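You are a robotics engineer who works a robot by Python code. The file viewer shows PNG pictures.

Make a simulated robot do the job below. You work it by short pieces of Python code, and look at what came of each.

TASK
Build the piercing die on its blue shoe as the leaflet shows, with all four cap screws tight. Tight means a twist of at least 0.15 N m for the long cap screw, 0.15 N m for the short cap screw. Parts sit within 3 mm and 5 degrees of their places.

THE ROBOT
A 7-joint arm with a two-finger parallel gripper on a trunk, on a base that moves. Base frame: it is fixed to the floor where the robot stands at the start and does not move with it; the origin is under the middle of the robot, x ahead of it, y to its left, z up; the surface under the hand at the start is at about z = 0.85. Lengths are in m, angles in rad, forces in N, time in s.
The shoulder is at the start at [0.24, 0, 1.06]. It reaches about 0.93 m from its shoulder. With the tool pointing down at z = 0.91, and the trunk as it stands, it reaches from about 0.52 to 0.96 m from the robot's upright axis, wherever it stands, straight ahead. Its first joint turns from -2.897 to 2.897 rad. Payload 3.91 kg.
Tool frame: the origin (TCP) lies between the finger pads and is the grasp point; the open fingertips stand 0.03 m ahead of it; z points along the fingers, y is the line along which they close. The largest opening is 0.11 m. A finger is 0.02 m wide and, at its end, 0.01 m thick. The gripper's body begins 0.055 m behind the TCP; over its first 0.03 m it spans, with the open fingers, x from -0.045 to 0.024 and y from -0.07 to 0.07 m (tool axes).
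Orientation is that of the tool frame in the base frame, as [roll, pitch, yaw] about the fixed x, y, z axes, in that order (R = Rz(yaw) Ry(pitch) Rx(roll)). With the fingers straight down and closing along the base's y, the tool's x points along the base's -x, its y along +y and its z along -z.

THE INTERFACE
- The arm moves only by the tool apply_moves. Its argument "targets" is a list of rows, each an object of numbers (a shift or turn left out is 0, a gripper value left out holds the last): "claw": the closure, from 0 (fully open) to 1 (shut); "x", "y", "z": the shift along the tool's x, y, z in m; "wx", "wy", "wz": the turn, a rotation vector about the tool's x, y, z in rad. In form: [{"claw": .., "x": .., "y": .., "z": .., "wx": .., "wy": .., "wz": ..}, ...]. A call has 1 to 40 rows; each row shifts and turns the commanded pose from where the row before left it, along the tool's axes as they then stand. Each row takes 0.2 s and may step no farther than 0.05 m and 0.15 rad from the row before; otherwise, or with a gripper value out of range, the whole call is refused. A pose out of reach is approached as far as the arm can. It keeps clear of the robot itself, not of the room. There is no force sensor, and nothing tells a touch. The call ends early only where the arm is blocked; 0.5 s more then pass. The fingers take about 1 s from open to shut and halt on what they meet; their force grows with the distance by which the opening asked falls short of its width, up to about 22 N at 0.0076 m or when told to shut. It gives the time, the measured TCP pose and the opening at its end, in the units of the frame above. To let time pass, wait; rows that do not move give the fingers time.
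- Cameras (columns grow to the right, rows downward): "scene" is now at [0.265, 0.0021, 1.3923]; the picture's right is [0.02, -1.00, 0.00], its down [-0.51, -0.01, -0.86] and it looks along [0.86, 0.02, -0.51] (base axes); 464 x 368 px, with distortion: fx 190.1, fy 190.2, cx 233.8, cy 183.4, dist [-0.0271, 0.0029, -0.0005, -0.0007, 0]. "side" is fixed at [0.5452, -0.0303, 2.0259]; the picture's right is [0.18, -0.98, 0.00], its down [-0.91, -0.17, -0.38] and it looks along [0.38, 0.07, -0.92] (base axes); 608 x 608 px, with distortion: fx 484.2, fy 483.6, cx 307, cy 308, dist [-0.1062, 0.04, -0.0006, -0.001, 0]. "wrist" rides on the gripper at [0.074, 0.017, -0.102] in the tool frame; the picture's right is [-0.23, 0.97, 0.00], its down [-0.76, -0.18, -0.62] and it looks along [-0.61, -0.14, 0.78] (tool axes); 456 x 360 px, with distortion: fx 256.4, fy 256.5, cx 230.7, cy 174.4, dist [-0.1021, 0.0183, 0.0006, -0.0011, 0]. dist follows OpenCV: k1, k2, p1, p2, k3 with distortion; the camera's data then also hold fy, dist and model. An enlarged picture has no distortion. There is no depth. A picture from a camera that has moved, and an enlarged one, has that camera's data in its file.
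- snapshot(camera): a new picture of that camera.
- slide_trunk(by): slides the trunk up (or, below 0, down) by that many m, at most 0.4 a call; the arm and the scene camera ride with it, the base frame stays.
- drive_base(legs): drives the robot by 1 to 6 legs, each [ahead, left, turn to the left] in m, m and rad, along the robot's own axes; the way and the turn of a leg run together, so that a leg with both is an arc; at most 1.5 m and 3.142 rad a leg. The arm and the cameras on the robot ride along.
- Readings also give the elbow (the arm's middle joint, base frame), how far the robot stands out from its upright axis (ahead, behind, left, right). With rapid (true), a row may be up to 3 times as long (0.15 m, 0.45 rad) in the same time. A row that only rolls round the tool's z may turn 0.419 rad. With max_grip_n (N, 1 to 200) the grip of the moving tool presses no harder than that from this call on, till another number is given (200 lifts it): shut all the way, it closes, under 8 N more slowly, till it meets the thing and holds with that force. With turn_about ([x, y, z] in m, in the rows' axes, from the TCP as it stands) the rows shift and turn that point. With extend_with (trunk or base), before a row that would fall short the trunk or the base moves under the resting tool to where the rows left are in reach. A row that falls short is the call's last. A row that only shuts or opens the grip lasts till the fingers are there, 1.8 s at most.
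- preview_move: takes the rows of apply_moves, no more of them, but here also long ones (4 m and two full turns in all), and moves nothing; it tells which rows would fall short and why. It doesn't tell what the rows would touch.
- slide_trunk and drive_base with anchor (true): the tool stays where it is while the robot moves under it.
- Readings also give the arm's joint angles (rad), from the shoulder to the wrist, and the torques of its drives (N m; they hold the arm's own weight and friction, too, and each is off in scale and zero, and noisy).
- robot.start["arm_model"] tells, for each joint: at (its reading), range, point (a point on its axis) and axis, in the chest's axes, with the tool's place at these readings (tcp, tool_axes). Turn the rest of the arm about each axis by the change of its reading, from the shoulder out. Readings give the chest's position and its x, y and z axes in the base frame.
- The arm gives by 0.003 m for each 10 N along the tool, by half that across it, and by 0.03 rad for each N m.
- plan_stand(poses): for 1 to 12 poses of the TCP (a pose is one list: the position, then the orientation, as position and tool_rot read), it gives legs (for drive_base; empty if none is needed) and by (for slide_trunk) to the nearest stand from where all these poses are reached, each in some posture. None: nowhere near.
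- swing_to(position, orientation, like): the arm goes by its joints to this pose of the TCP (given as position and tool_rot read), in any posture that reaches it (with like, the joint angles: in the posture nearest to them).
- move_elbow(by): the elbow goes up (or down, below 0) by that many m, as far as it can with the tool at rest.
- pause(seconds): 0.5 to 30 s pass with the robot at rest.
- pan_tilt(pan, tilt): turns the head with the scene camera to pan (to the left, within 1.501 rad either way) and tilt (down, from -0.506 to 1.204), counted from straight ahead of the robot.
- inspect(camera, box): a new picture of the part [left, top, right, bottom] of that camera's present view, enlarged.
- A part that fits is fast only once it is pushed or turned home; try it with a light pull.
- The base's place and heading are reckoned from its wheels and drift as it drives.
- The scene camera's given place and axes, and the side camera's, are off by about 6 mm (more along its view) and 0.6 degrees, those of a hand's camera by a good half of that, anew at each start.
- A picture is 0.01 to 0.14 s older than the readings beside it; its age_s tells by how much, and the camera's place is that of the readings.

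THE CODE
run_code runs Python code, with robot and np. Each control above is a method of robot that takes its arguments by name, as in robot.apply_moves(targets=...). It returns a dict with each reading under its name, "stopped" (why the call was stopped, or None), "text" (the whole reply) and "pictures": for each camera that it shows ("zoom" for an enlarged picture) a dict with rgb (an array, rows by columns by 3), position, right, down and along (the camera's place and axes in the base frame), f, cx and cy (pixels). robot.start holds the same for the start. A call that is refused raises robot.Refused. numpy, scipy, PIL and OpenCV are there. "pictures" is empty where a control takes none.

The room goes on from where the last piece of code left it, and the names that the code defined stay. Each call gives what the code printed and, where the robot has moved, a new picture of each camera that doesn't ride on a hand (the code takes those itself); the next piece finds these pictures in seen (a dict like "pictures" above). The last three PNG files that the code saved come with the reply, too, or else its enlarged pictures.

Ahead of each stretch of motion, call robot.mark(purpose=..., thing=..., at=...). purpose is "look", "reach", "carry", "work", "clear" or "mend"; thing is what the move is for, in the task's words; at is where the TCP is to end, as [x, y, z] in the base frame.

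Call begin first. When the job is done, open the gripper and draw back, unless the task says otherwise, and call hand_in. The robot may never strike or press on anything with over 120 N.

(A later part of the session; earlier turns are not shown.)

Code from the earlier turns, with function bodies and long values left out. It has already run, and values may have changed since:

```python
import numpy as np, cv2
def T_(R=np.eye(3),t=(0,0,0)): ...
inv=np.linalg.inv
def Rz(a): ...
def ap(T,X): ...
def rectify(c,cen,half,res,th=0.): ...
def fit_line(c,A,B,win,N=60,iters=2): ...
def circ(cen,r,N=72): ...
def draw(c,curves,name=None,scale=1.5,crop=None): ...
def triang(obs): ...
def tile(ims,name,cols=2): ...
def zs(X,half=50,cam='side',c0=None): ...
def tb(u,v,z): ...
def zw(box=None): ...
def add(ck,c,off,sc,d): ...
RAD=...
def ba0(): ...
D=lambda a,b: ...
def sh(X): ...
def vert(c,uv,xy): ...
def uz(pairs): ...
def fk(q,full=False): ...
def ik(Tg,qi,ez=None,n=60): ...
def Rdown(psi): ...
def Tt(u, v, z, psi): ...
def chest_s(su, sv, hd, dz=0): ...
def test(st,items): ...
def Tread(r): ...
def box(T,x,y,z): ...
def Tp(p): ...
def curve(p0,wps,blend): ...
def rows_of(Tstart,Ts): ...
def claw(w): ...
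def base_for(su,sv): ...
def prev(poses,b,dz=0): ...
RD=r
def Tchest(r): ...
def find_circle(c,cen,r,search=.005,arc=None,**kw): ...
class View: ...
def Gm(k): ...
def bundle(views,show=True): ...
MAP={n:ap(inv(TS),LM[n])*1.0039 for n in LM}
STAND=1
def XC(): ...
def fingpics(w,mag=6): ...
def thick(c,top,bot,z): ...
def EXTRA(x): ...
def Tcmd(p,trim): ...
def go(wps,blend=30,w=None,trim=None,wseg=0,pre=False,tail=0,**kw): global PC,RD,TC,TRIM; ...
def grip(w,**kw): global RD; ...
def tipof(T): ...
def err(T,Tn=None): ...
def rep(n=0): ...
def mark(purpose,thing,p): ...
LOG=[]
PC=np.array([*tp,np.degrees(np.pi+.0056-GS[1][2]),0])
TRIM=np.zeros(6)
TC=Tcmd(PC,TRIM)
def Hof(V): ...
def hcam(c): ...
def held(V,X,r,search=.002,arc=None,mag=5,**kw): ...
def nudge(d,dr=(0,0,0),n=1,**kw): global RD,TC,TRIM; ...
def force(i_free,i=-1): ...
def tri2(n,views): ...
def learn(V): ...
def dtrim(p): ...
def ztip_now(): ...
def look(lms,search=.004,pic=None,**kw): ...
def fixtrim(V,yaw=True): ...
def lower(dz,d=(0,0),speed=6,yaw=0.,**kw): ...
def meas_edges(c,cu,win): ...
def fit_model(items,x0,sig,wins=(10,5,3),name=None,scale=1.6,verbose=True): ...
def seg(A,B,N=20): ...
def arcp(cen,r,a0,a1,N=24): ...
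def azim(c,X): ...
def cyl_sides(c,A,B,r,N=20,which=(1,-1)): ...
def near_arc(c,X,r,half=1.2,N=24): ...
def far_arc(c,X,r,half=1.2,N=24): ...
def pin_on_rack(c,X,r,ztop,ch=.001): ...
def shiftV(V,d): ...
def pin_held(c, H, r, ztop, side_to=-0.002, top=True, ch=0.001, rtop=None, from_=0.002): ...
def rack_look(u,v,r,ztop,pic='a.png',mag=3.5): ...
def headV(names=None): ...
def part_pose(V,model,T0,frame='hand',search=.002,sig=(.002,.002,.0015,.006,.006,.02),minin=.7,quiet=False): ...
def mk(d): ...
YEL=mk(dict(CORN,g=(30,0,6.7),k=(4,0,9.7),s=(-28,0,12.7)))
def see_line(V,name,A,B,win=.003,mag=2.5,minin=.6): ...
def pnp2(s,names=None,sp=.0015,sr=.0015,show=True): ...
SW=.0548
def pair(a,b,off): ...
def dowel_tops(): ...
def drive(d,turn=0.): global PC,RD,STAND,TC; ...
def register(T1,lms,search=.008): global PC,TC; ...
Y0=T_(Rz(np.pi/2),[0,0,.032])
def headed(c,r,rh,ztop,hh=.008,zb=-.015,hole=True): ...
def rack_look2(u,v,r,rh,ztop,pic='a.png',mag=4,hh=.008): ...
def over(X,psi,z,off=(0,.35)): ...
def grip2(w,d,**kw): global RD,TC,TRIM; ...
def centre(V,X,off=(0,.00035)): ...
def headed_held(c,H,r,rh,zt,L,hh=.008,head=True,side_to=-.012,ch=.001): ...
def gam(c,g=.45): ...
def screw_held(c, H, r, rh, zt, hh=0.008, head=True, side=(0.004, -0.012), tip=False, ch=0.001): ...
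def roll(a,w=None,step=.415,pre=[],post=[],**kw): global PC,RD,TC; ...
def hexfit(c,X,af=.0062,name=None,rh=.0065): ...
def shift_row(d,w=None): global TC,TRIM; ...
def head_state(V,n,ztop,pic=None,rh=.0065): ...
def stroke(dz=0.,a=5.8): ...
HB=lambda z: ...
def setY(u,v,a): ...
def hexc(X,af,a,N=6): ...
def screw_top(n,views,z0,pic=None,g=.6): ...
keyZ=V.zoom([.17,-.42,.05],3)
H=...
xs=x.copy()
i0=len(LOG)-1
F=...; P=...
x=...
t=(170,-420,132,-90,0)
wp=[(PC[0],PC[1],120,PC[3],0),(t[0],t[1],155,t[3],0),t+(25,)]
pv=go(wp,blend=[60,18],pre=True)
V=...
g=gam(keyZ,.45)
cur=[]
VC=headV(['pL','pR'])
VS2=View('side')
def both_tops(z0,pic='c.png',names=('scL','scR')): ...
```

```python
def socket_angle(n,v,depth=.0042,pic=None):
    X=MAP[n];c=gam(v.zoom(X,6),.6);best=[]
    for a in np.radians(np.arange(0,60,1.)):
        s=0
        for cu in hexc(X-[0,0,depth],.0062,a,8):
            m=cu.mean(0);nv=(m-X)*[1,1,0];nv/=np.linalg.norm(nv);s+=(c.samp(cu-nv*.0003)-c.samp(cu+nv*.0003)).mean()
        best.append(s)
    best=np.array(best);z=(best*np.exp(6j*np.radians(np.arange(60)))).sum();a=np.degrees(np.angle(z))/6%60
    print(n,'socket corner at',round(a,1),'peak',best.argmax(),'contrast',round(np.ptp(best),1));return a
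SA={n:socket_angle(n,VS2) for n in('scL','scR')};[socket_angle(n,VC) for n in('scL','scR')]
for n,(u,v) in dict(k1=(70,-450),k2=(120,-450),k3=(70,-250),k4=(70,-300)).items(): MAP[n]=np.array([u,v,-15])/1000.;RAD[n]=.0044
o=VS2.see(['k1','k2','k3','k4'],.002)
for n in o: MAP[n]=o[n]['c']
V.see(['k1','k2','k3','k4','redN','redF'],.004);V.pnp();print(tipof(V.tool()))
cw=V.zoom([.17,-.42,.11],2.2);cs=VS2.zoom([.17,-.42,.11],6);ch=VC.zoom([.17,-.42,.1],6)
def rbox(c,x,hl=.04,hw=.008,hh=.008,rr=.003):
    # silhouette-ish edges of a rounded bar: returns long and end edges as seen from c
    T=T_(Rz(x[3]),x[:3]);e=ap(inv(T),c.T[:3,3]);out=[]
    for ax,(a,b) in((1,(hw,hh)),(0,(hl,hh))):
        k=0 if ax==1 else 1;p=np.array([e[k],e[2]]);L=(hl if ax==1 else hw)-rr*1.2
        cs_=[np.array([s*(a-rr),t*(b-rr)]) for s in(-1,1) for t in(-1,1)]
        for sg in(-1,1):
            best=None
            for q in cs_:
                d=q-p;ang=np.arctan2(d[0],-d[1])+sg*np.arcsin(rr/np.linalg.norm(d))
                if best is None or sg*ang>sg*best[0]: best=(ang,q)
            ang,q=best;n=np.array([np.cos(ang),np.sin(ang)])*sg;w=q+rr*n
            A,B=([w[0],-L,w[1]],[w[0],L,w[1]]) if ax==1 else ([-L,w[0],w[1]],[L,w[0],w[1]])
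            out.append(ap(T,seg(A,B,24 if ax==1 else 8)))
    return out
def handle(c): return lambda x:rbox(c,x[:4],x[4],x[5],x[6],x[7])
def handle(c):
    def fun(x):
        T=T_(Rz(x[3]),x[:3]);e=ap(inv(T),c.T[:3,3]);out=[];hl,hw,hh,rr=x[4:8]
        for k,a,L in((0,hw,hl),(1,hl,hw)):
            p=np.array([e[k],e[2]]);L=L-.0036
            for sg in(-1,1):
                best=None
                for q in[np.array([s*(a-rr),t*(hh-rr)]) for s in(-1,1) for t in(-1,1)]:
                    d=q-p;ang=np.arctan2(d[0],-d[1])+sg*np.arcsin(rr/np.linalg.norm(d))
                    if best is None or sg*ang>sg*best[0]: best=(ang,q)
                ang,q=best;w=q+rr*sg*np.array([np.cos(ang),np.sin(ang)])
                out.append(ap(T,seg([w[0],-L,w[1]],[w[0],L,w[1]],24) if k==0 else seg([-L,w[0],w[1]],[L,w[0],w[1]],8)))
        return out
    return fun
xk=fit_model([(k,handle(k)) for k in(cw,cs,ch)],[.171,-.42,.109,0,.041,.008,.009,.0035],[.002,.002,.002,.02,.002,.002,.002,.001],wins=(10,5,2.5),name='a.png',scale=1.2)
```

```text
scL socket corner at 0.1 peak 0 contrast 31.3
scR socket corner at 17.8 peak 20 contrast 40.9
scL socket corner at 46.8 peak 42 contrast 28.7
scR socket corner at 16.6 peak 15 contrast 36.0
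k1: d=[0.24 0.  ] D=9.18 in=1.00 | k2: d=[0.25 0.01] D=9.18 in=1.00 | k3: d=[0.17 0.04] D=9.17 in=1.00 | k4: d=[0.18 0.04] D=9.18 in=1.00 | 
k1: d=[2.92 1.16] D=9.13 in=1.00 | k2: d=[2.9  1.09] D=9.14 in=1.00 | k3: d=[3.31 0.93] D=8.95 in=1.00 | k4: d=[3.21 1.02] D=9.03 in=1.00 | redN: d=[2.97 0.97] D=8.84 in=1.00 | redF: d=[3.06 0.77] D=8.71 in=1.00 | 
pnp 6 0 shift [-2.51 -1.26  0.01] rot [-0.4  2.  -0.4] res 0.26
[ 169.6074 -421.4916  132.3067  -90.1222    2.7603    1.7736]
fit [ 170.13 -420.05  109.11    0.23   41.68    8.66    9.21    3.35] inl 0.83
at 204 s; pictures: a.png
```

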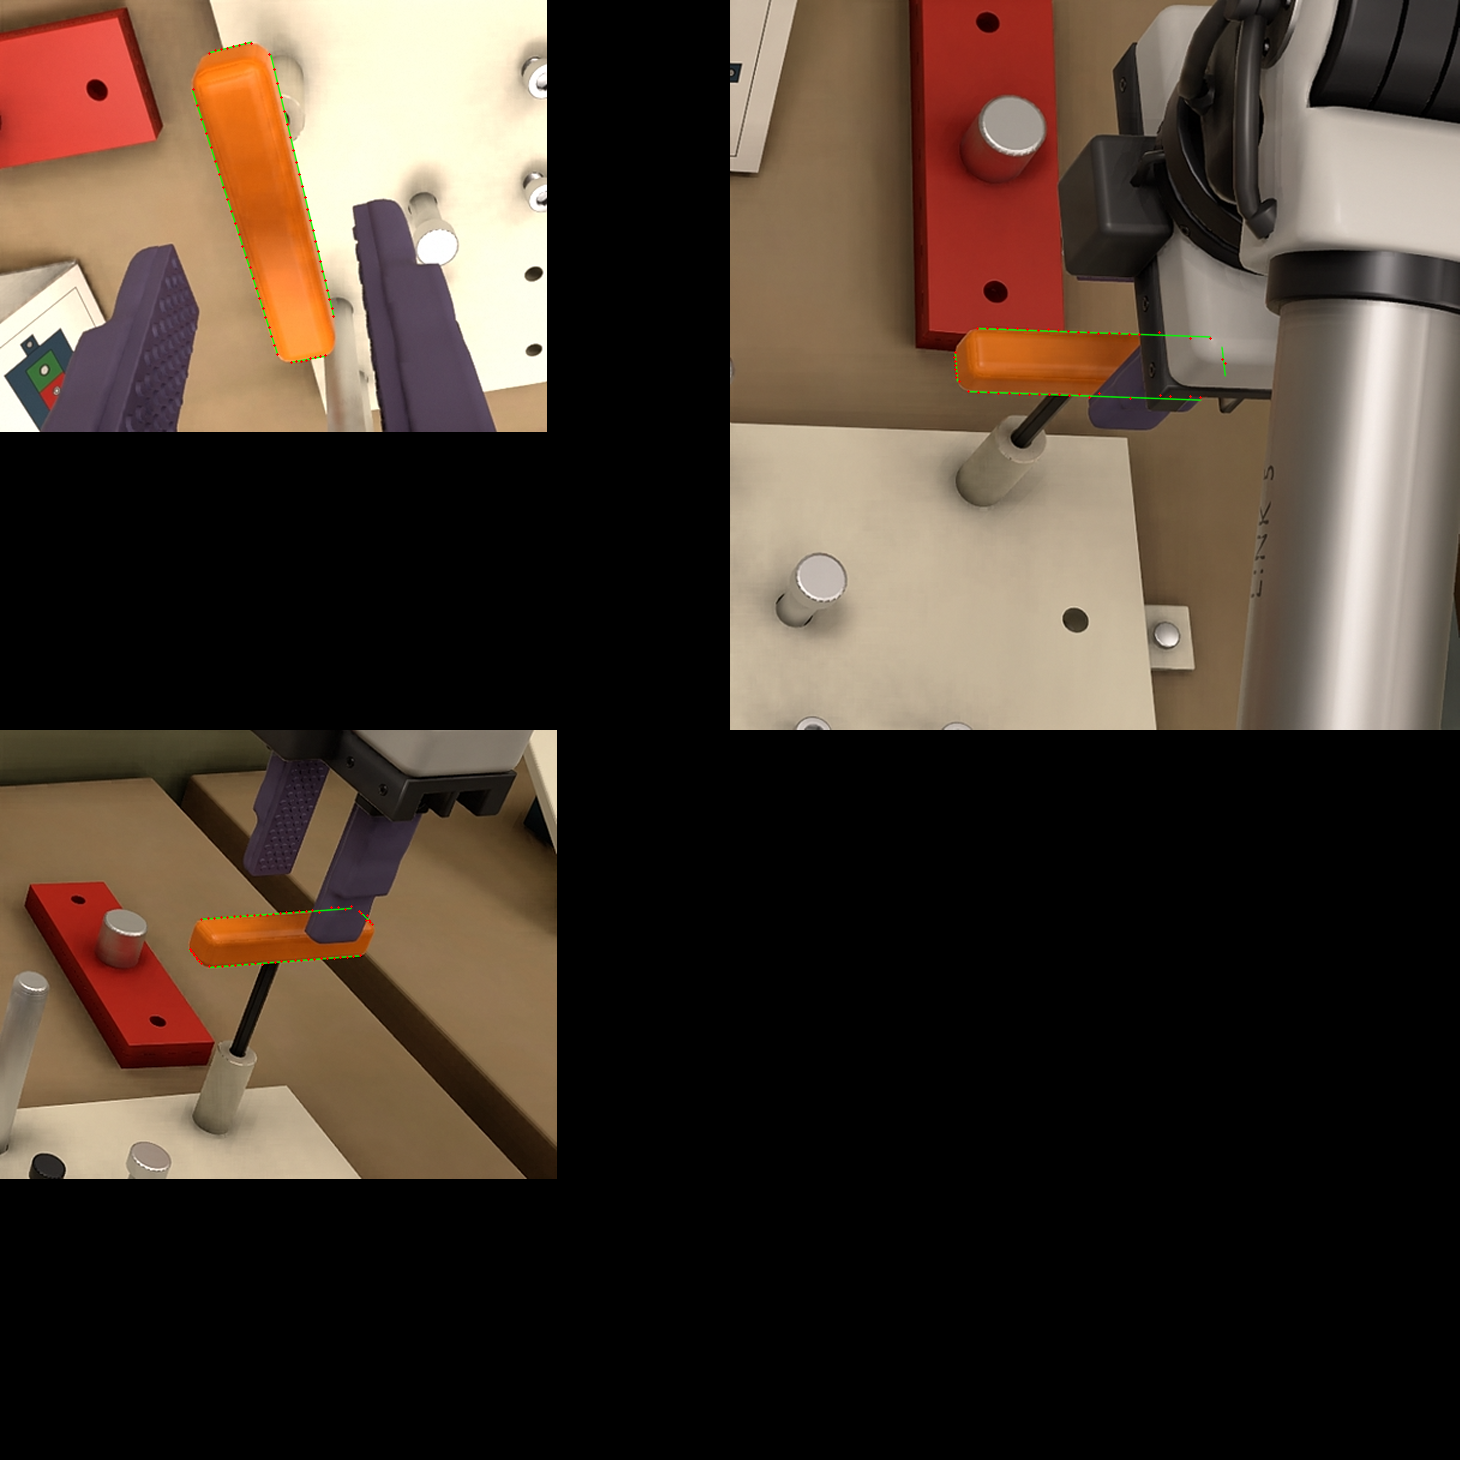

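```python
learn(V)
go([over(xk[:2]*1000,-90,98)+(14,)],trim=fixtrim(V),early=True)
V=look(['k1','k2','k3','k4','redN','redF'],quiet=True);learn(V)
grip2(0,centre(V,xk[:3]))
V=look(['k1','k2','k3','k4','redN','redF'],quiet=True);KEYPICK=(PC.copy(),TRIM.copy(),V.tool().copy());print('shaft in hand',ap(inv(Hof(V)),[[xk[0],xk[1],.109],[.1701,-.42,0]])*1000)
Kax=ap(inv(Hof(V)),[[xk[0],xk[1],.109],[.1701,-.42,0]])
if abs(RD['gripper_width']-.017)<.003:
    mark('carry','hex key',(-12,-61,155,108,0))
    g=PC.copy();t=over(MAP['scR']*1000,108,184)
    wp=[(g[0],g[1],166,g[3],0,22),(g[0],g[1],195,g[3],0),t]
    print(go(wp,blend=[1,28],pre=True))
    go(wp,blend=[1,28],trim=None)
    V=look(['Yg','Yb','Ys','pL','pR'],pic='b.png',minin=.8);H=Hof(V)
    cw=V.zoom(ap(H,[0,0,-.11]),6);VC=headV(['pL','pR','Yg','Yb','Ys']);ch=VC.zoom(ap(H,[0,0,-.11]),6)
    tile([draw(gam(k,.6),[ap(H,seg([0,.00035,-.1],[0,.00035,-.13],2))],scale=1.6) for k in(cw,ch)],'a.png')
```

```text
[3 rows t=204.8] PC [ 169.78 -420.05   98.    -90.      0.  ] read-cmd [ 2.8 -1.  -1.6 -2.  -1.6 -4.7] w 39.6 q [ 1.19  1.79 -1.45  1.21 -1.41  1.76  1.47] tq [0.22, 15.72, 7.08, -0.98, 0.06, 0.01, 0.1] elb [-178. -347.  257.] trunk 0.108 
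pnp 6 0 shift [-1.38 -1.63 -0.19] rot [-1.3  1.6  1.1] res 0.49
tip [ 169.89 -419.07   97.52  -90.12    3.62    0.44]
[2 rows t=205.6] PC [ 169.78 -420.05   98.    -90.      0.  ] read-cmd [ 3.1 -2.3 -0.8 -3.  -3.6  4.3] w 17.0 q [ 1.19  1.79 -1.45  1.2  -1.41  1.76  1.46] tq [-0.19, 16.03, 7.06, -0.98, 0.06, 0.04, 0.1] elb [-178. -347.  257.] trunk 0.108 
pnp 6 0 shift [-1.89 -1.53 -0.27] rot [ 0.1  1.2 -0.3] res 0.5
tip [ 169.6  -420.78   97.63  -89.78    3.28    0.42]
shaft in hand [[ -0.7329   0.5734  11.3668]
 [ -0.7423   0.1836 -97.6325]]
(33, 'every row is in reach')
[33 rows t=212.7] PC [-11.49 -60.91 184.   108.     0.  ] read-cmd [ 2.1 -1.5 -1.7 -5.2 -0.  -1.5] w 16.9 q [ 1.27  1.89 -0.93  2.26 -0.9   1.82 -0.85] tq [0.43, 8.47, 5.26, -3.31, -0.01, 0.0, 0.09] elb [-211. -339.  313.] trunk 0.108 
Ys: d=[ 0.14 -1.44] D=12.67 in=0.96 | pR: d=[ 0.12 -1.51] D=16.71 in=0.80 | 
pnp 2 0 shift [-0.13  1.29 -0.27] rot [ 0.3  0.1 -0.1] res 0.05
tip [-12.5  -59.84 182.57 108.11   1.38  -6.73]
pnp 5 0 shift [-0.24  0.2  -0.01] rot [ 0.2  0.1 -0.3] res 0.21
at 213 s; pictures: scene, side, b.png, a.png
```

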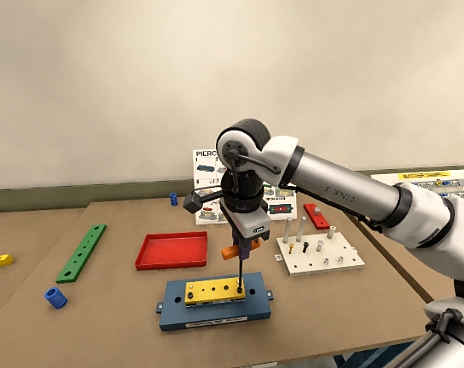

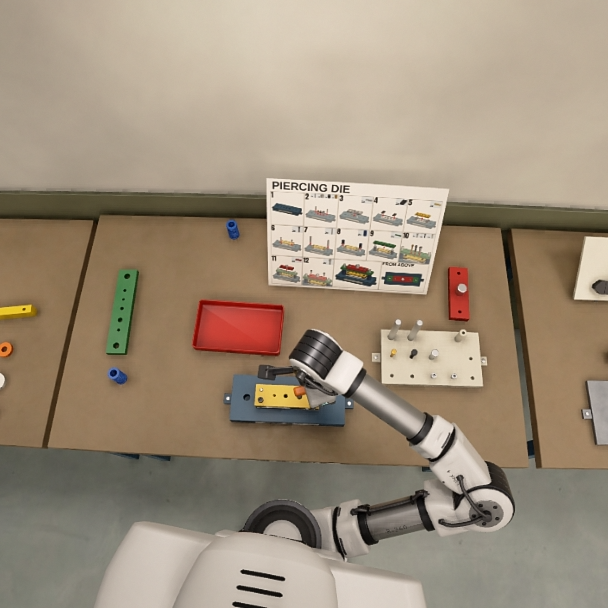

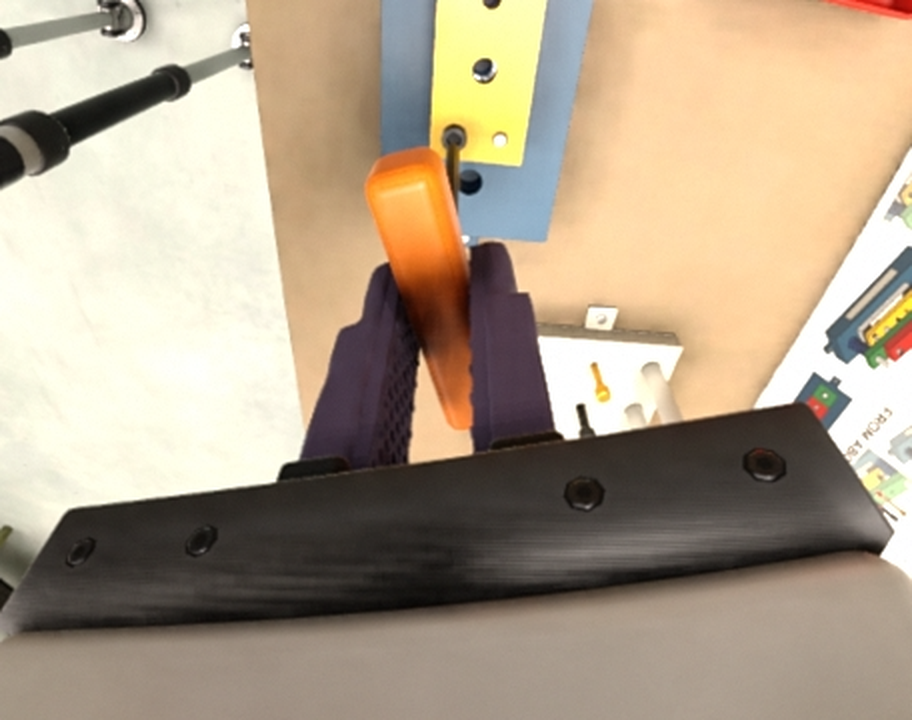

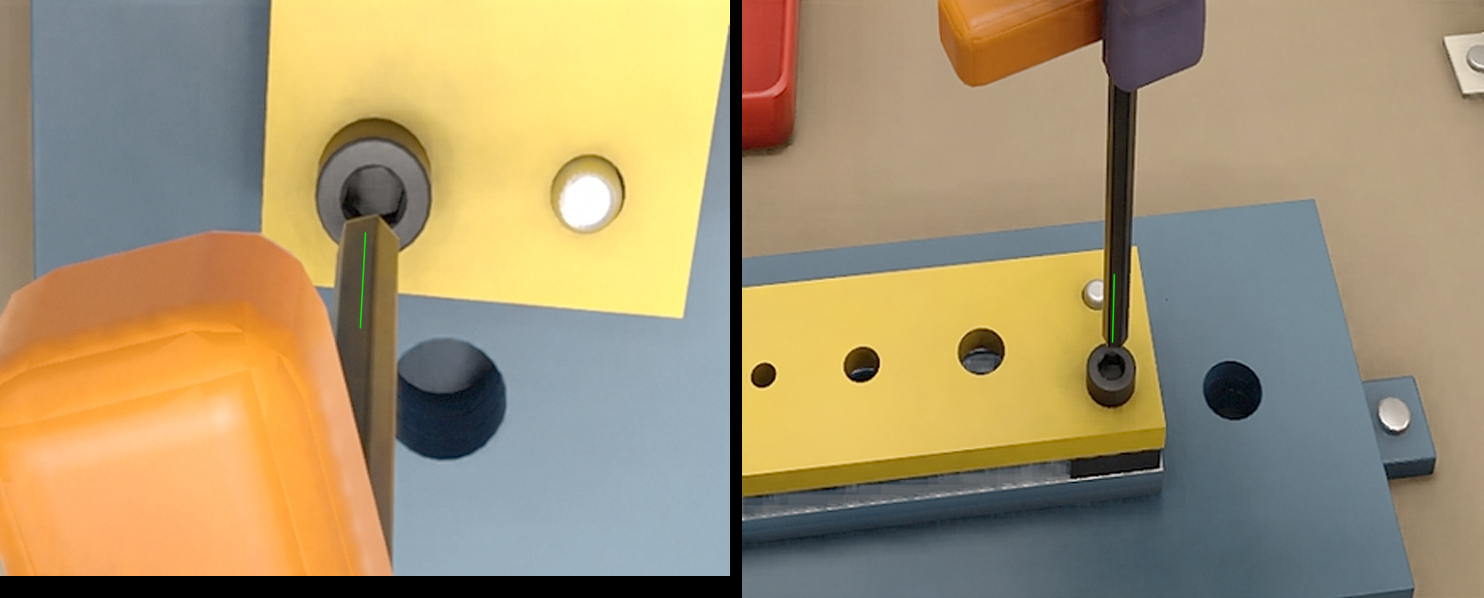

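```python
def key_model(c,H,up=.035,bottom=True):
    Hi=inv(H);e=ap(Hi,c.T[:3,3])
    def fun(x):
        B=np.array(x[:3]);A=np.array([x[0]+x[3],x[1]+x[4],0]);R=x[5]/np.sqrt(3);ang=np.pi/6+np.arange(6)*np.pi/3+x[6]
        K=R*np.stack([np.cos(ang),np.sin(ang),0*ang],1);a0=np.arctan2(e[1],e[0]);sd=np.sin(np.pi/6+np.arange(6)*np.pi/3-a0);cs_=np.cos(np.pi/6+np.arange(6)*np.pi/3-a0)
        at=lambda h:B+(A-B)*h/(-B[2])
        cu=[ap(H,seg(at(.005)+K[k],at(up)+K[k],20)) for k in(sd.argmax(),sd.argmin())]
        if bottom:
            for k in range(6):
                j=(k+1)%6
                if cs_[k]+cs_[j]>.7: cu.append(ap(H,seg(B+K[k]*.8+K[j]*.2,B+K[k]*.2+K[j]*.8,6)))
        return cu
    return fun
def fit_key(V,VC,x0,pic='a.png',sig=(.0007,.0007,.001,.0004,.0003,.0002,.01),wins=(7,4,2.5),bottom=True):
    H=Hof(V);cw=V.zoom(ap(H,[0,0,-.118]),6);ch=VC.zoom(ap(H,[0,0,-.105]),6)
    x=fit_model([(gam(cw,.6),key_model(cw,H,.028,bottom)),(gam(ch,.6),key_model(ch,H,.06,bottom))],x0,sig,wins=wins,name=pic,scale=1.6);print('key tip',ap(H,x[:3])*1000);return x
xkey=fit_key(V,VC,[-.0007,0,-.1285,0,.0004,.0058,0]);print(MAP['scR']*1000)
```

```text
fit [  -0.79    0.23 -128.46    0.      0.89    5.78   -0.24] inl 0.94
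key tip [-12.2978 -61.5306  54.1178]
[-11.8245 -61.0219  40.3107]
at 213 s; pictures: a.png
```

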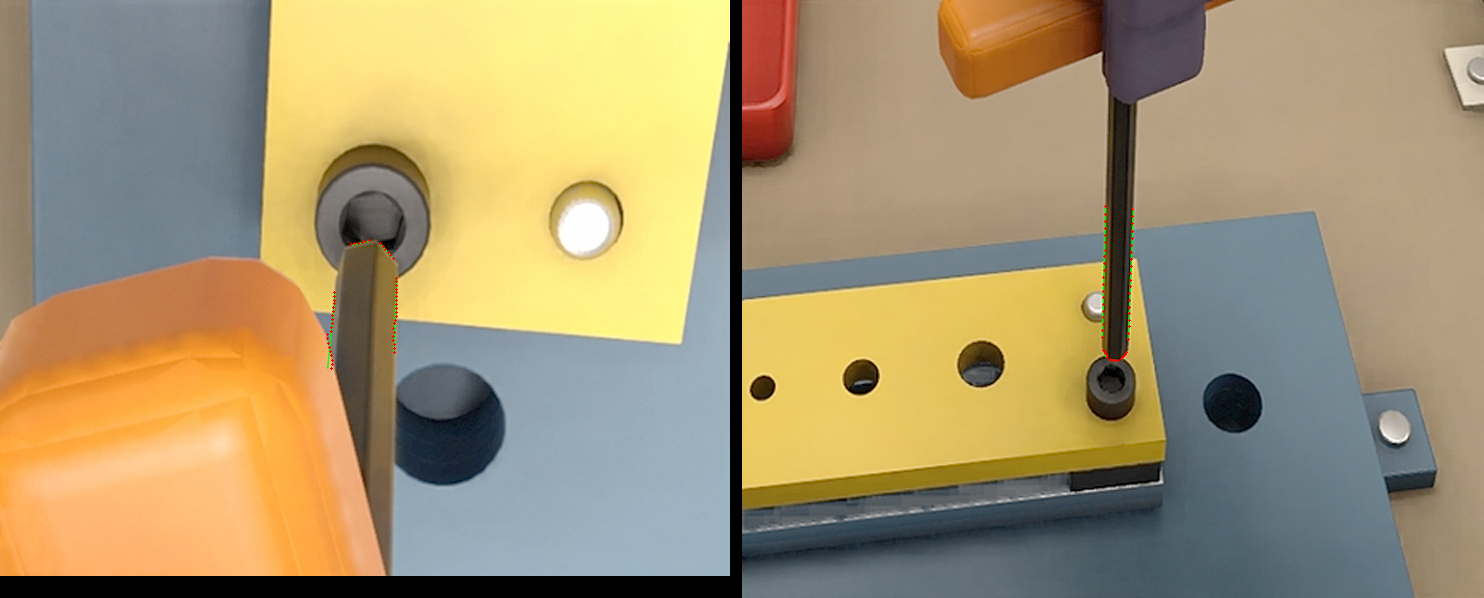

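```python
learn(V);i0=len(LOG)-1;P=ap(Hof(V),xkey[:3])
mark('work','long cap screw',(-12,-61,165,108,0))
lower(P[2]*1000-42,(MAP['scR']-P)[:2],speed=7)
V=look(['Yb','Ys','pR'],quiet=True,minin=.8);P=ap(Hof(V),xkey[:3]);print('key tip',P*1000);i0=len(LOG)-1
d=(MAP['scR']-P)[:2]
if np.linalg.norm(d)<.0008:
    lower(P[2]*1000-36+1.5,d,speed=3);print(force(i0))
    V=look(['Yb','Ys','pR'],quiet=True,minin=.8);P=ap(Hof(V),xkey[:3]);print('key tip',P*1000)
VC=View('scene');tile([draw(gam(v.zoom(MAP['scR'],6),.6),[],scale=1.6) for v in(V,VC)],'a.png')
```

```text
[2 rows t=213.4] PC [-11.49 -60.91 171.88 108.     0.  ] read-cmd [ 0.8 -0.6 -3.5 -5.2 -0.  -1.5] w 16.9 q [ 1.27  1.88 -0.95  2.28 -0.93  1.8  -0.84] tq [0.39, 8.73, 5.6, -3.48, 0.04, -0.07, 0.08] elb [-213. -342.  305.] trunk 0.108 
pnp 2 0 shift [-0.34  0.46  1.41] rot [-0.4  0.3 -0.2] res 0.23
tip [-12.75 -59.66 169.93 107.95   1.61  -6.42]
key tip [-12.5131 -61.3051  41.4769]
[3 rows t=214.3] PC [-11.49 -60.91 164.91 108.     0.  ] read-cmd [ 0.8 -1.5 -2.2 -5.6  0.9 -3.5] w 16.9 q [ 1.26  1.87 -0.97  2.29 -0.94  1.79 -0.84] tq [0.42, 8.31, 4.94, -2.6, -0.12, -0.24, 0.14] elb [-211. -344.  302.] trunk 0.108 
[-0.27 -0.51  4.05  0.04  0.12  0.05]
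pnp 1 0 shift [ 0.36  0.48 -0.07] rot [0.1 0.1 0. ] res 0.01
tip [-11.62 -59.39 163.42 107.97  -0.21  -6.14]
key tip [-11.6213 -61.0066  34.9659]
at 214 s; pictures: scene, side, a.png
```

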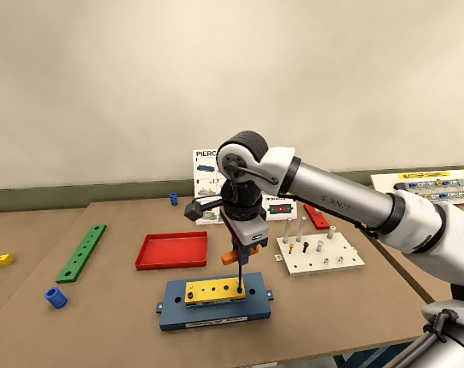

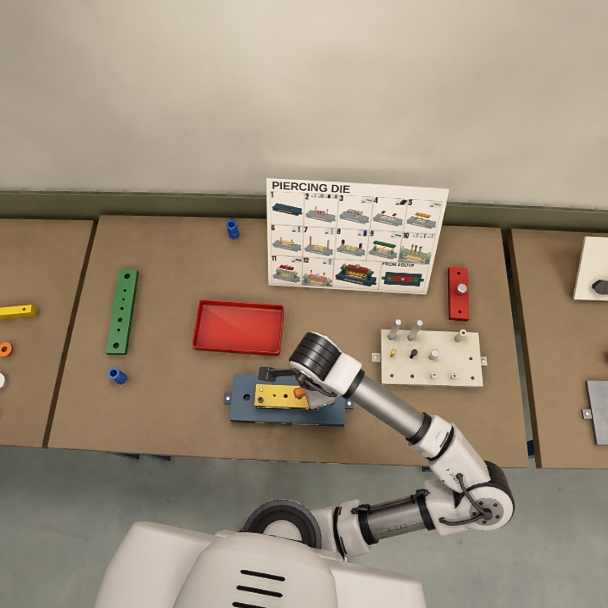

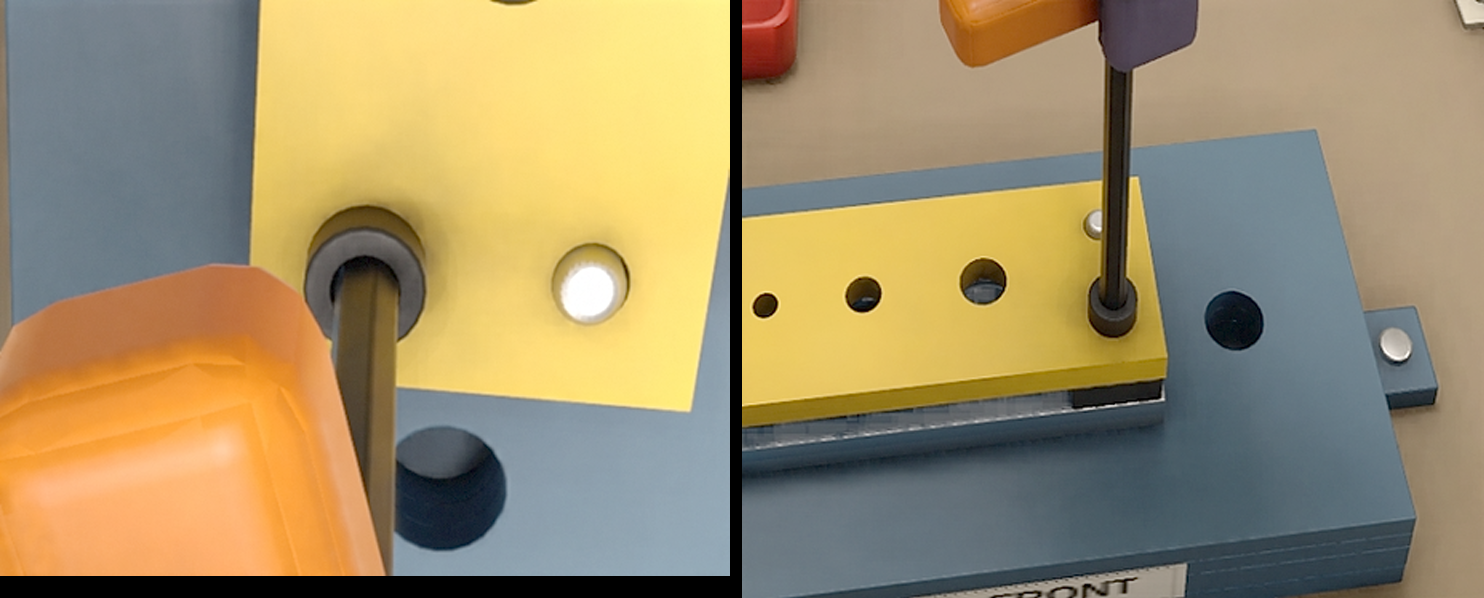

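```python
def twist(a,off,step=.149,dz=0.):
    """turn clockwise by a about the vertical through the hand-frame point off"""
    global PC,TC,RD
    n=max(1,int(np.ceil(abs(a)/step)));o=np.array(off[:2])*1000;piv=PC[:2]+Rz(np.radians(PC[3]))[:2,:2]@o;Ts=[]
    for i in range(n):
        p=PC.copy();p[3]-=np.degrees(a)*(i+1)/n;p[:2]=piv-Rz(np.radians(p[3]))[:2,:2]@o;p[2]+=dz*(i+1)/n;Ts.append(Tcmd(p,TRIM))
    RD=robot.apply_moves(targets=rows_of(TC,Ts));PC=p;TC=Ts[-1];T=inv(Gm(STAND))@Tread(RD);LOG.append((PC.copy(),TC.copy(),RD['joint angles'],RD['joint torques'],T,RD['clock']))
    print(f"psi {PC[3]:.1f} q7 {RD['joint angles'][6]:.3f} tq7 {RD['joint torques'][6]:.2f} w {RD['gripper_width']*1000:.1f} err",np.round(err(T,TC)*1000,1),RD['stopped'] or '')
    return RD['joint torques'][6]-.08
KOFF=(-.0006,.0002)
for k in range(14):
    tq=twist(.29,KOFF,dz=-.06)
    if abs(tq)>.12 or RD['stopped'] or RD['joint angles'][6]>2.6: break
V=look(['Yb','Ys','pR'],quiet=True,minin=.8,pic='b.png');VC=View('scene');tile([draw(gam(v.zoom(MAP['scR'],6),.6),[],scale=1.6) for v in(V,VC)],'a.png')
```

```text
psi 91.4 q7 -0.604 tq7 0.13 w 16.9 err [ 1.9 -1.7 -2.  -2.   1.5  4.5] 
psi 74.8 q7 -0.347 tq7 0.11 w 16.9 err [ 1.4 -2.  -2.1  0.5 -1.8  0.5] 
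psi 58.2 q7 -0.063 tq7 0.12 w 16.9 err [ 1.1 -1.7 -2.1 -0.5 -2.7  0.5] 
psi 41.5 q7 0.239 tq7 0.15 w 16.9 err [ 1.5 -1.3 -2.1 -2.6 -1.   1.5] 
psi 24.9 q7 0.518 tq7 0.02 w 16.9 err [ 1.4 -1.3 -2.1 -1.5 -2.9  3.5] 
psi 8.3 q7 0.801 tq7 0.14 w 16.9 err [ 1.6 -1.5 -2.  -4.4 -1.7  0.5] 
psi -8.3 q7 1.103 tq7 0.13 w 16.9 err [ 2.1 -0.9 -2.8 -5.4  1.8  1.5] 
psi -24.9 q7 1.379 tq7 0.30 w 16.9 err [ 2.2 -1.1 -2.7 -3.6 -1.6  6.5] 
pnp 2 0 shift [ 0.05 -1.08  0.09] rot [ 0.2  0.3 -0.2] res 0.05
tip [-10.82 -61.49 163.61 -24.56   1.9    0.23]
at 221 s; pictures: scene, side, b.png, a.png
```

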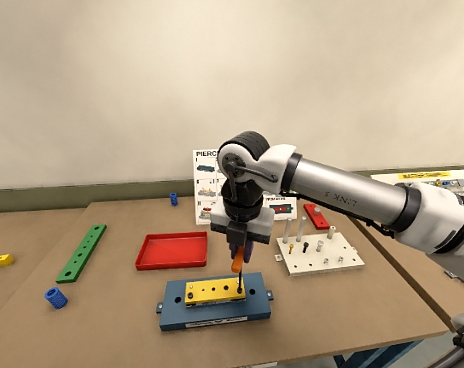

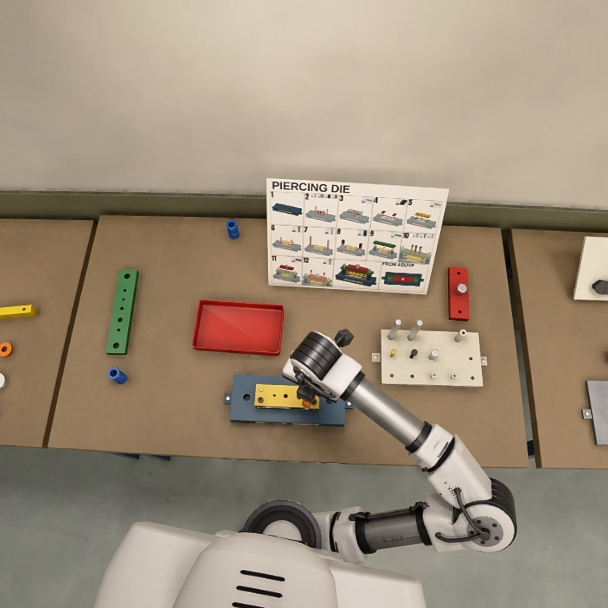

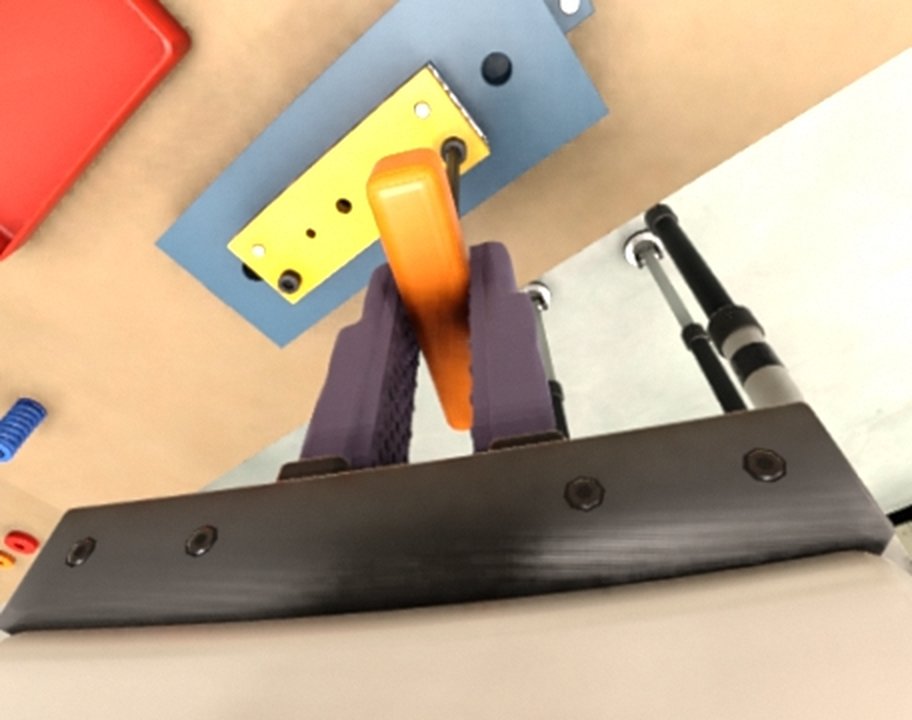

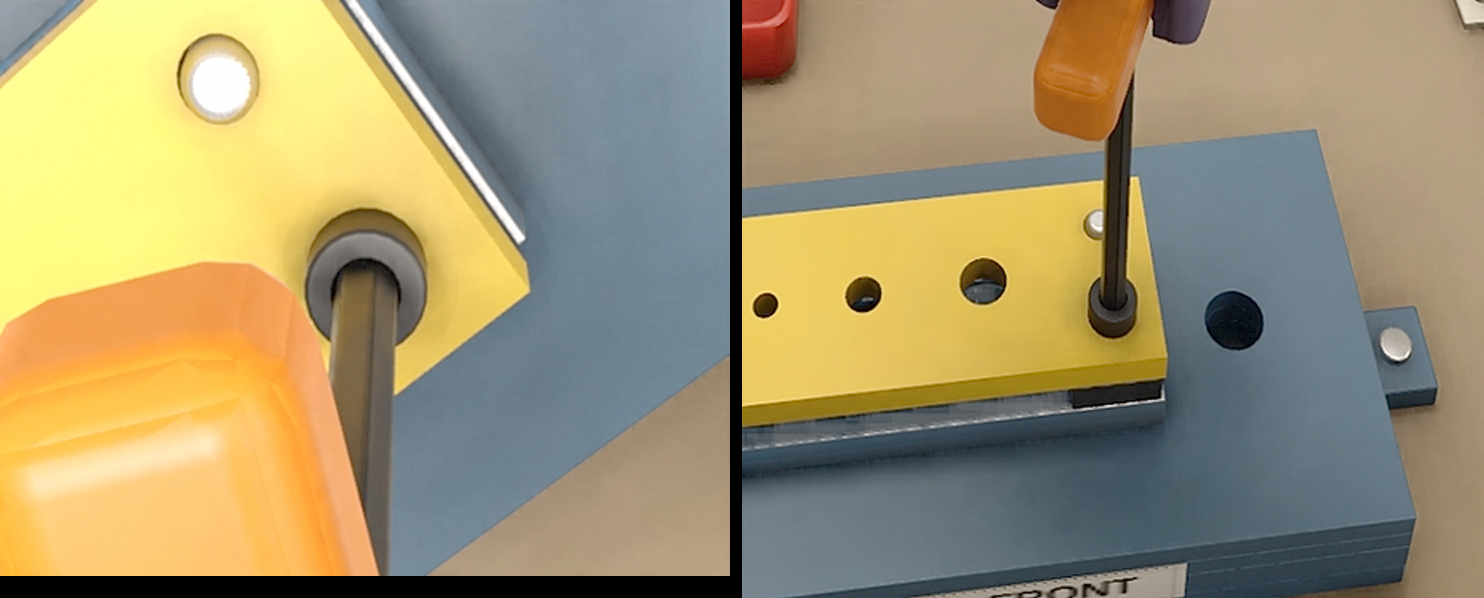

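```python
for k in range(4):
    tq=twist(.08,KOFF)
    if tq>.36 or RD['stopped'] or RD['gripper_width']>.0183: break
V=look(['Yb','Ys','pR'],quiet=True,minin=.8,pic='b.png');VC=View('scene');tile([draw(gam(v.zoom(MAP['scR'],6),.6),[],scale=1.6) for v in(V,VC)],'a.png')
```

```text
psi -29.5 q7 1.485 tq7 0.35 w 16.9 err [ 2.2 -1.2 -2.7 -4.3 -4.5  7.5] 
psi -34.1 q7 1.552 tq7 0.49 w 16.9 err [ 2.3 -1.1 -2.7 -1.6 -1.3  7.5] 
pnp 2 0 shift [-1.25 -0.7   1.14] rot [-0.1  0.7 -0.9] res 0.18
tip [-10.92 -61.53 163.48 -33.72   1.58  -1.79]
at 222 s; pictures: scene, side, b.png, a.png
```

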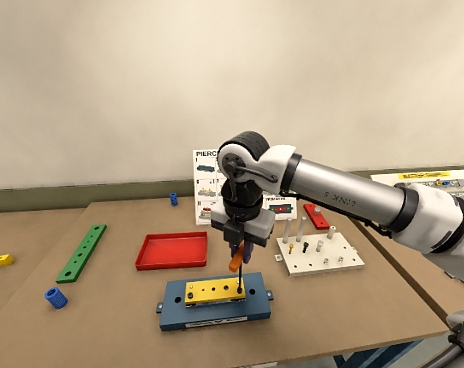

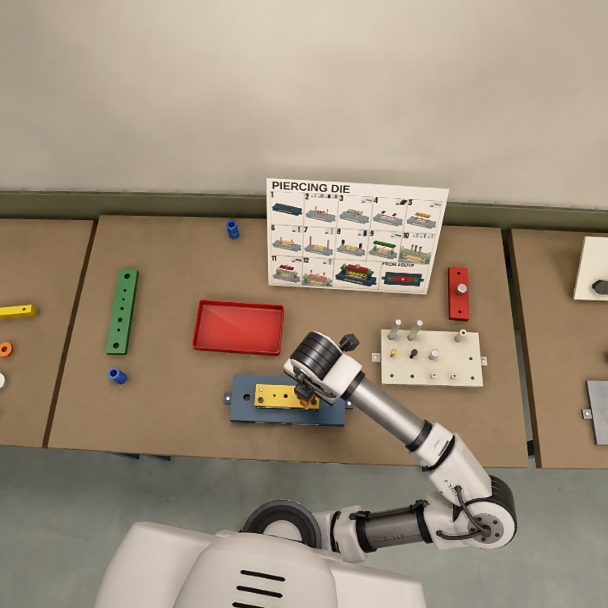

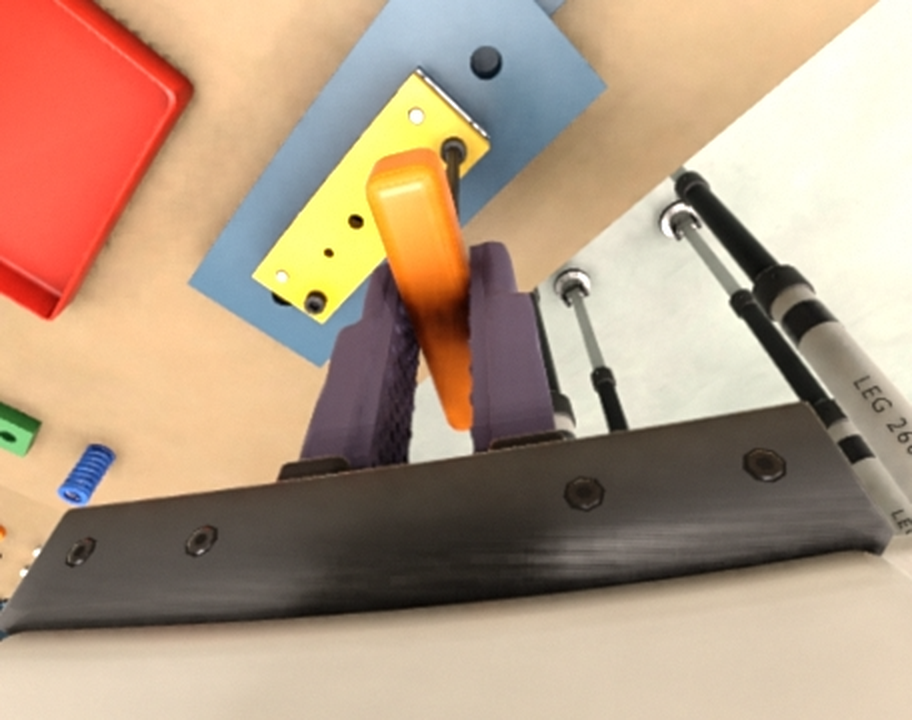

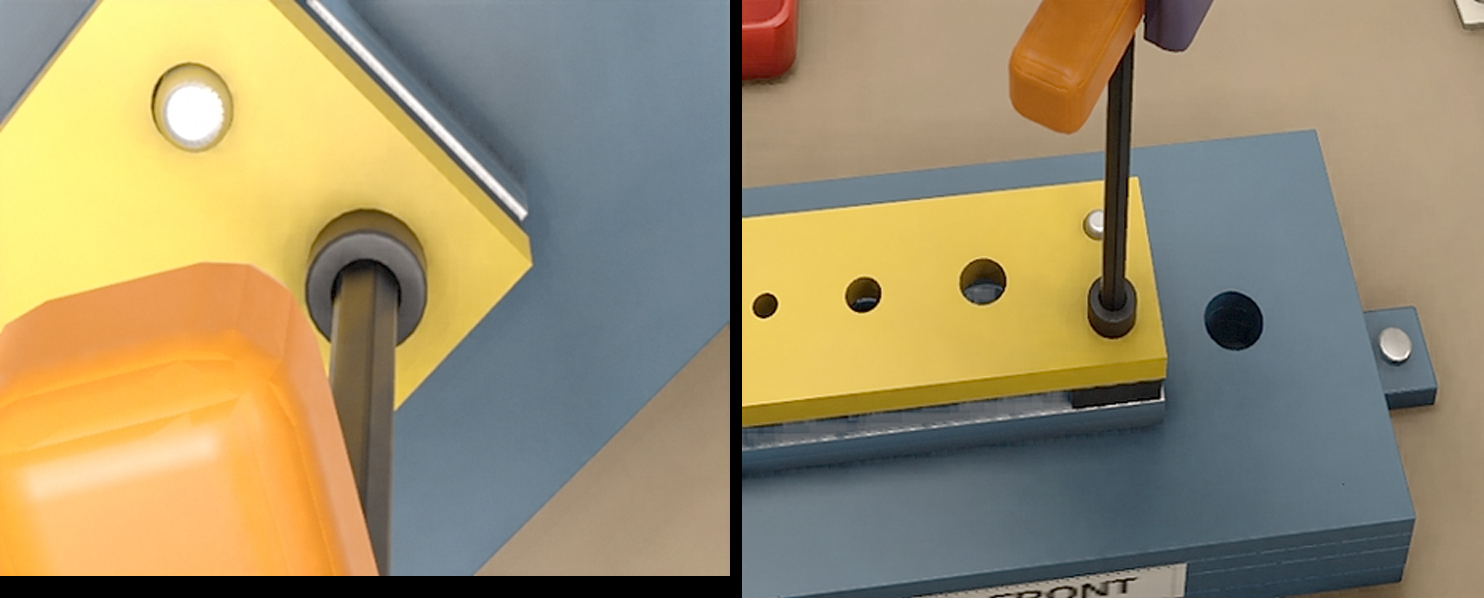

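```python
def key_over(X,psi,ztip_key):
    return over(np.array(X)*1000,psi,ztip_key-xkey[2]*1000,off=xkey[:2]*1000)
mark('carry','hex key',(-12,61,165,90,0))
g=PC.copy();t=key_over(MAP['scL'],90,46)
go([(g[0],g[1],g[2]+1,g[3]+4,0,5),(g[0],g[1],g[2]+24,g[3]+5,0,10),(t[0],t[1],t[2]+14,90,0),t+(10,)],blend=[.5,10,10],trim=None)
V=look(['pL','Yg','Yb','Ys'],quiet=True,minin=.8);see_line(V,'back',(SW,.07,0),(SW,.12,0),.003);see_line(V,'left',(-.04,.1347,0),(.04,.1347,0),.003);V.pnp();VC=headV(['pL','pR','Yg','Yb','Ys'])
x=fit_key(V,VC,xkey,sig=(.0005,.0005,.0003,.0004,.0003,.0001,.01));print(MAP['scL']*1000)
```

```text
[29 rows t=228.1] PC [-11.64  61.86 174.46  90.     0.  ] read-cmd [ 0.7 -1.4 -3.7 -5.  -2.6 -1.3] w 16.9 q [ 0.83  1.89 -0.97  2.26 -0.94  1.79 -0.12] tq [-0.11, 8.77, 5.71, -3.16, 0.0, -0.06, 0.13] elb [ -79. -276.  314.] trunk 0.108 
pnp 2 0 shift [ 0.62  0.47 -0.65] rot [ 0.2  0.2 -0.3] res 0.09
tip [-10.62  63.46 170.61  89.97   1.72  -5.03]
back [-0.43  0.  ] [-0.31 -0.  ] 0.92 | left [0.02 0.39] [ -0.27 -18.46] 0.9 | pnp 2 2 shift [ 0.27  0.63 -0.31] rot [ 0.2  1.7 -0.3] res 49.48
pnp 5 0 shift [-0.15  0.17 -0.03] rot [ 0.1  0.3 -0. ] res 0.21
fit [  -1.37   -0.01 -127.56    0.08    0.81    5.79   -0.48] inl 0.81
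key tip [-10.3792  61.5284  43.3965]
[-11.8695  61.0645  40.2966]
at 228 s; pictures: scene, side, a.png
```

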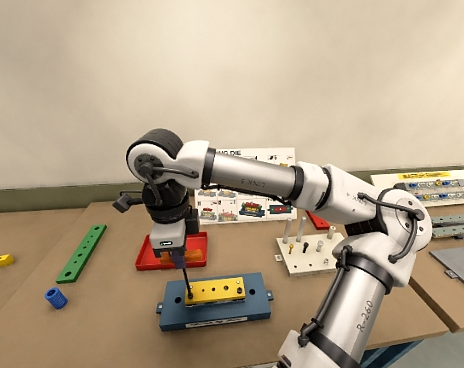

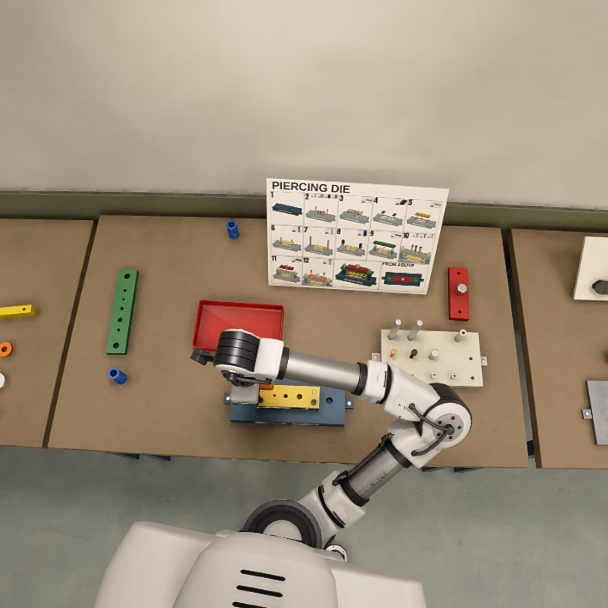

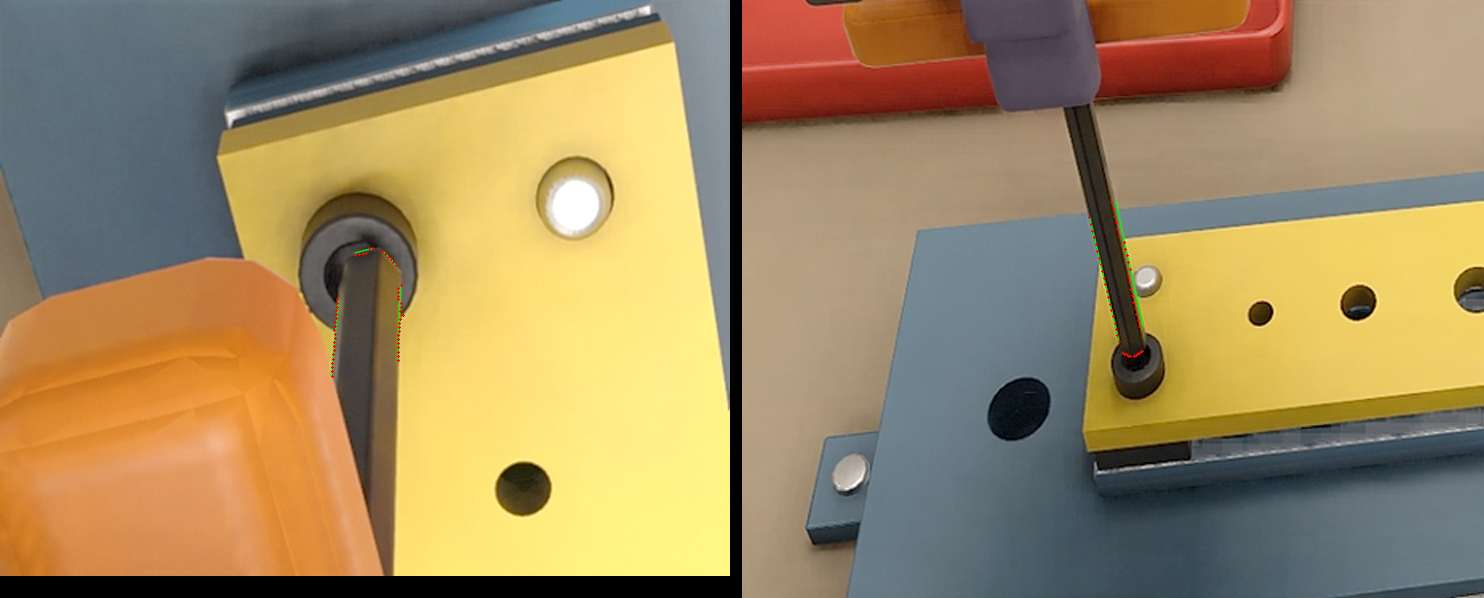

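```python
setY(.00057,.00035,.0005);V.lines.pop('left');V.pnp();VC.pnp()
x=fit_key(V,VC,xkey,sig=(.0005,.0005,.0003,.0004,.0003,.0001,.01),pic=None);xkey=x;learn(V)
P=ap(Hof(V),xkey[:3]);d=MAP['scL']-P;d[2]=.0417-P[2];print(d*1000)
mark('work','long cap screw',(-12,61,165,90,0))
nudge(d)
V=look(['pL','Yg','Yb','Ys'],quiet=True,minin=.8);see_line(V,'back',(SW,.07,0),(SW,.12,0),.003);V.pnp();P=ap(Hof(V),xkey[:3]);print('key tip',P*1000);i0=len(LOG)-1
d=(MAP['scL']-P)[:2]
if np.linalg.norm(d)<.0008:
    lower(P[2]*1000-35.5+1.3,d,speed=3);print(force(i0))
    V=look(['pL','Yg','Yb','Ys'],quiet=True,minin=.8);P=ap(Hof(V),xkey[:3]);print('key tip',P*1000)
VC=View('scene');tile([draw(gam(v.zoom(MAP['scL'],6),.6),[],scale=1.6) for v in(V,VC)],'a.png')
```

```text
pnp 2 1 shift [ 0.6   0.58 -0.28] rot [ 0.1  0.5 -0.2] res 0.98
pnp 5 0 shift [-0.05  0.06  0.07] rot [-0.1  0.2  0. ] res 0.11
fit [  -0.88   -0.16 -128.45   -0.52    0.88    5.78   -0.49] inl 0.8
key tip [-10.1852  62.0005  42.5373]
[-1.6843 -0.936  -0.8373]
[1 rows t=228.6] PC [-11.64  61.86 174.46  90.     0.  ] read-cmd [ 2.3 -0.8 -3.5 -3.  -2.6 -1.3] w 16.9 q [ 0.83  1.89 -0.97  2.26 -0.94  1.79 -0.12] tq [0.2, 9.16, 5.71, -3.22, 0.11, -0.05, 0.12] elb [ -81. -279.  307.] trunk 0.108 
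pnp 2 0 shift [ 0.87 -0.16 -0.03] rot [-0.   0.3 -0.1] res 0.06
tip [-11.86  62.2  170.51  90.03   2.52  -2.33]
back [-0.35  0.  ] [-0.27 -0.  ] 0.9 | pnp 2 1 shift [ 0.81 -0.08  0.18] rot [-0.   0.4  0.3] res 0.88
key tip [-11.3548  61.0778  42.2822]
[3 rows t=229.5] PC [-11.64  61.86 166.38  90.     0.  ] read-cmd [ 2.2 -0.4 -1.9  2.  -7.6 -1.3] w 16.9 q [ 0.84  1.87 -0.98  2.28 -0.95  1.78 -0.12] tq [0.66, 8.61, 5.04, -3.01, 0.26, 0.52, 0.02] elb [ -81. -283.  305.] trunk 0.108 
[ 0.13  2.5   0.97 -0.05 -0.13 -0.09]
pnp 2 0 shift [ 0.63 -0.58 -0.68] rot [-0.2  0.6 -1.7] res 0.42
tip [-12.61  62.15 163.48  90.05   5.33   0.99]
key tip [-11.7715  61.3888  35.0289]
at 229 s; pictures: scene, side, a.png
```

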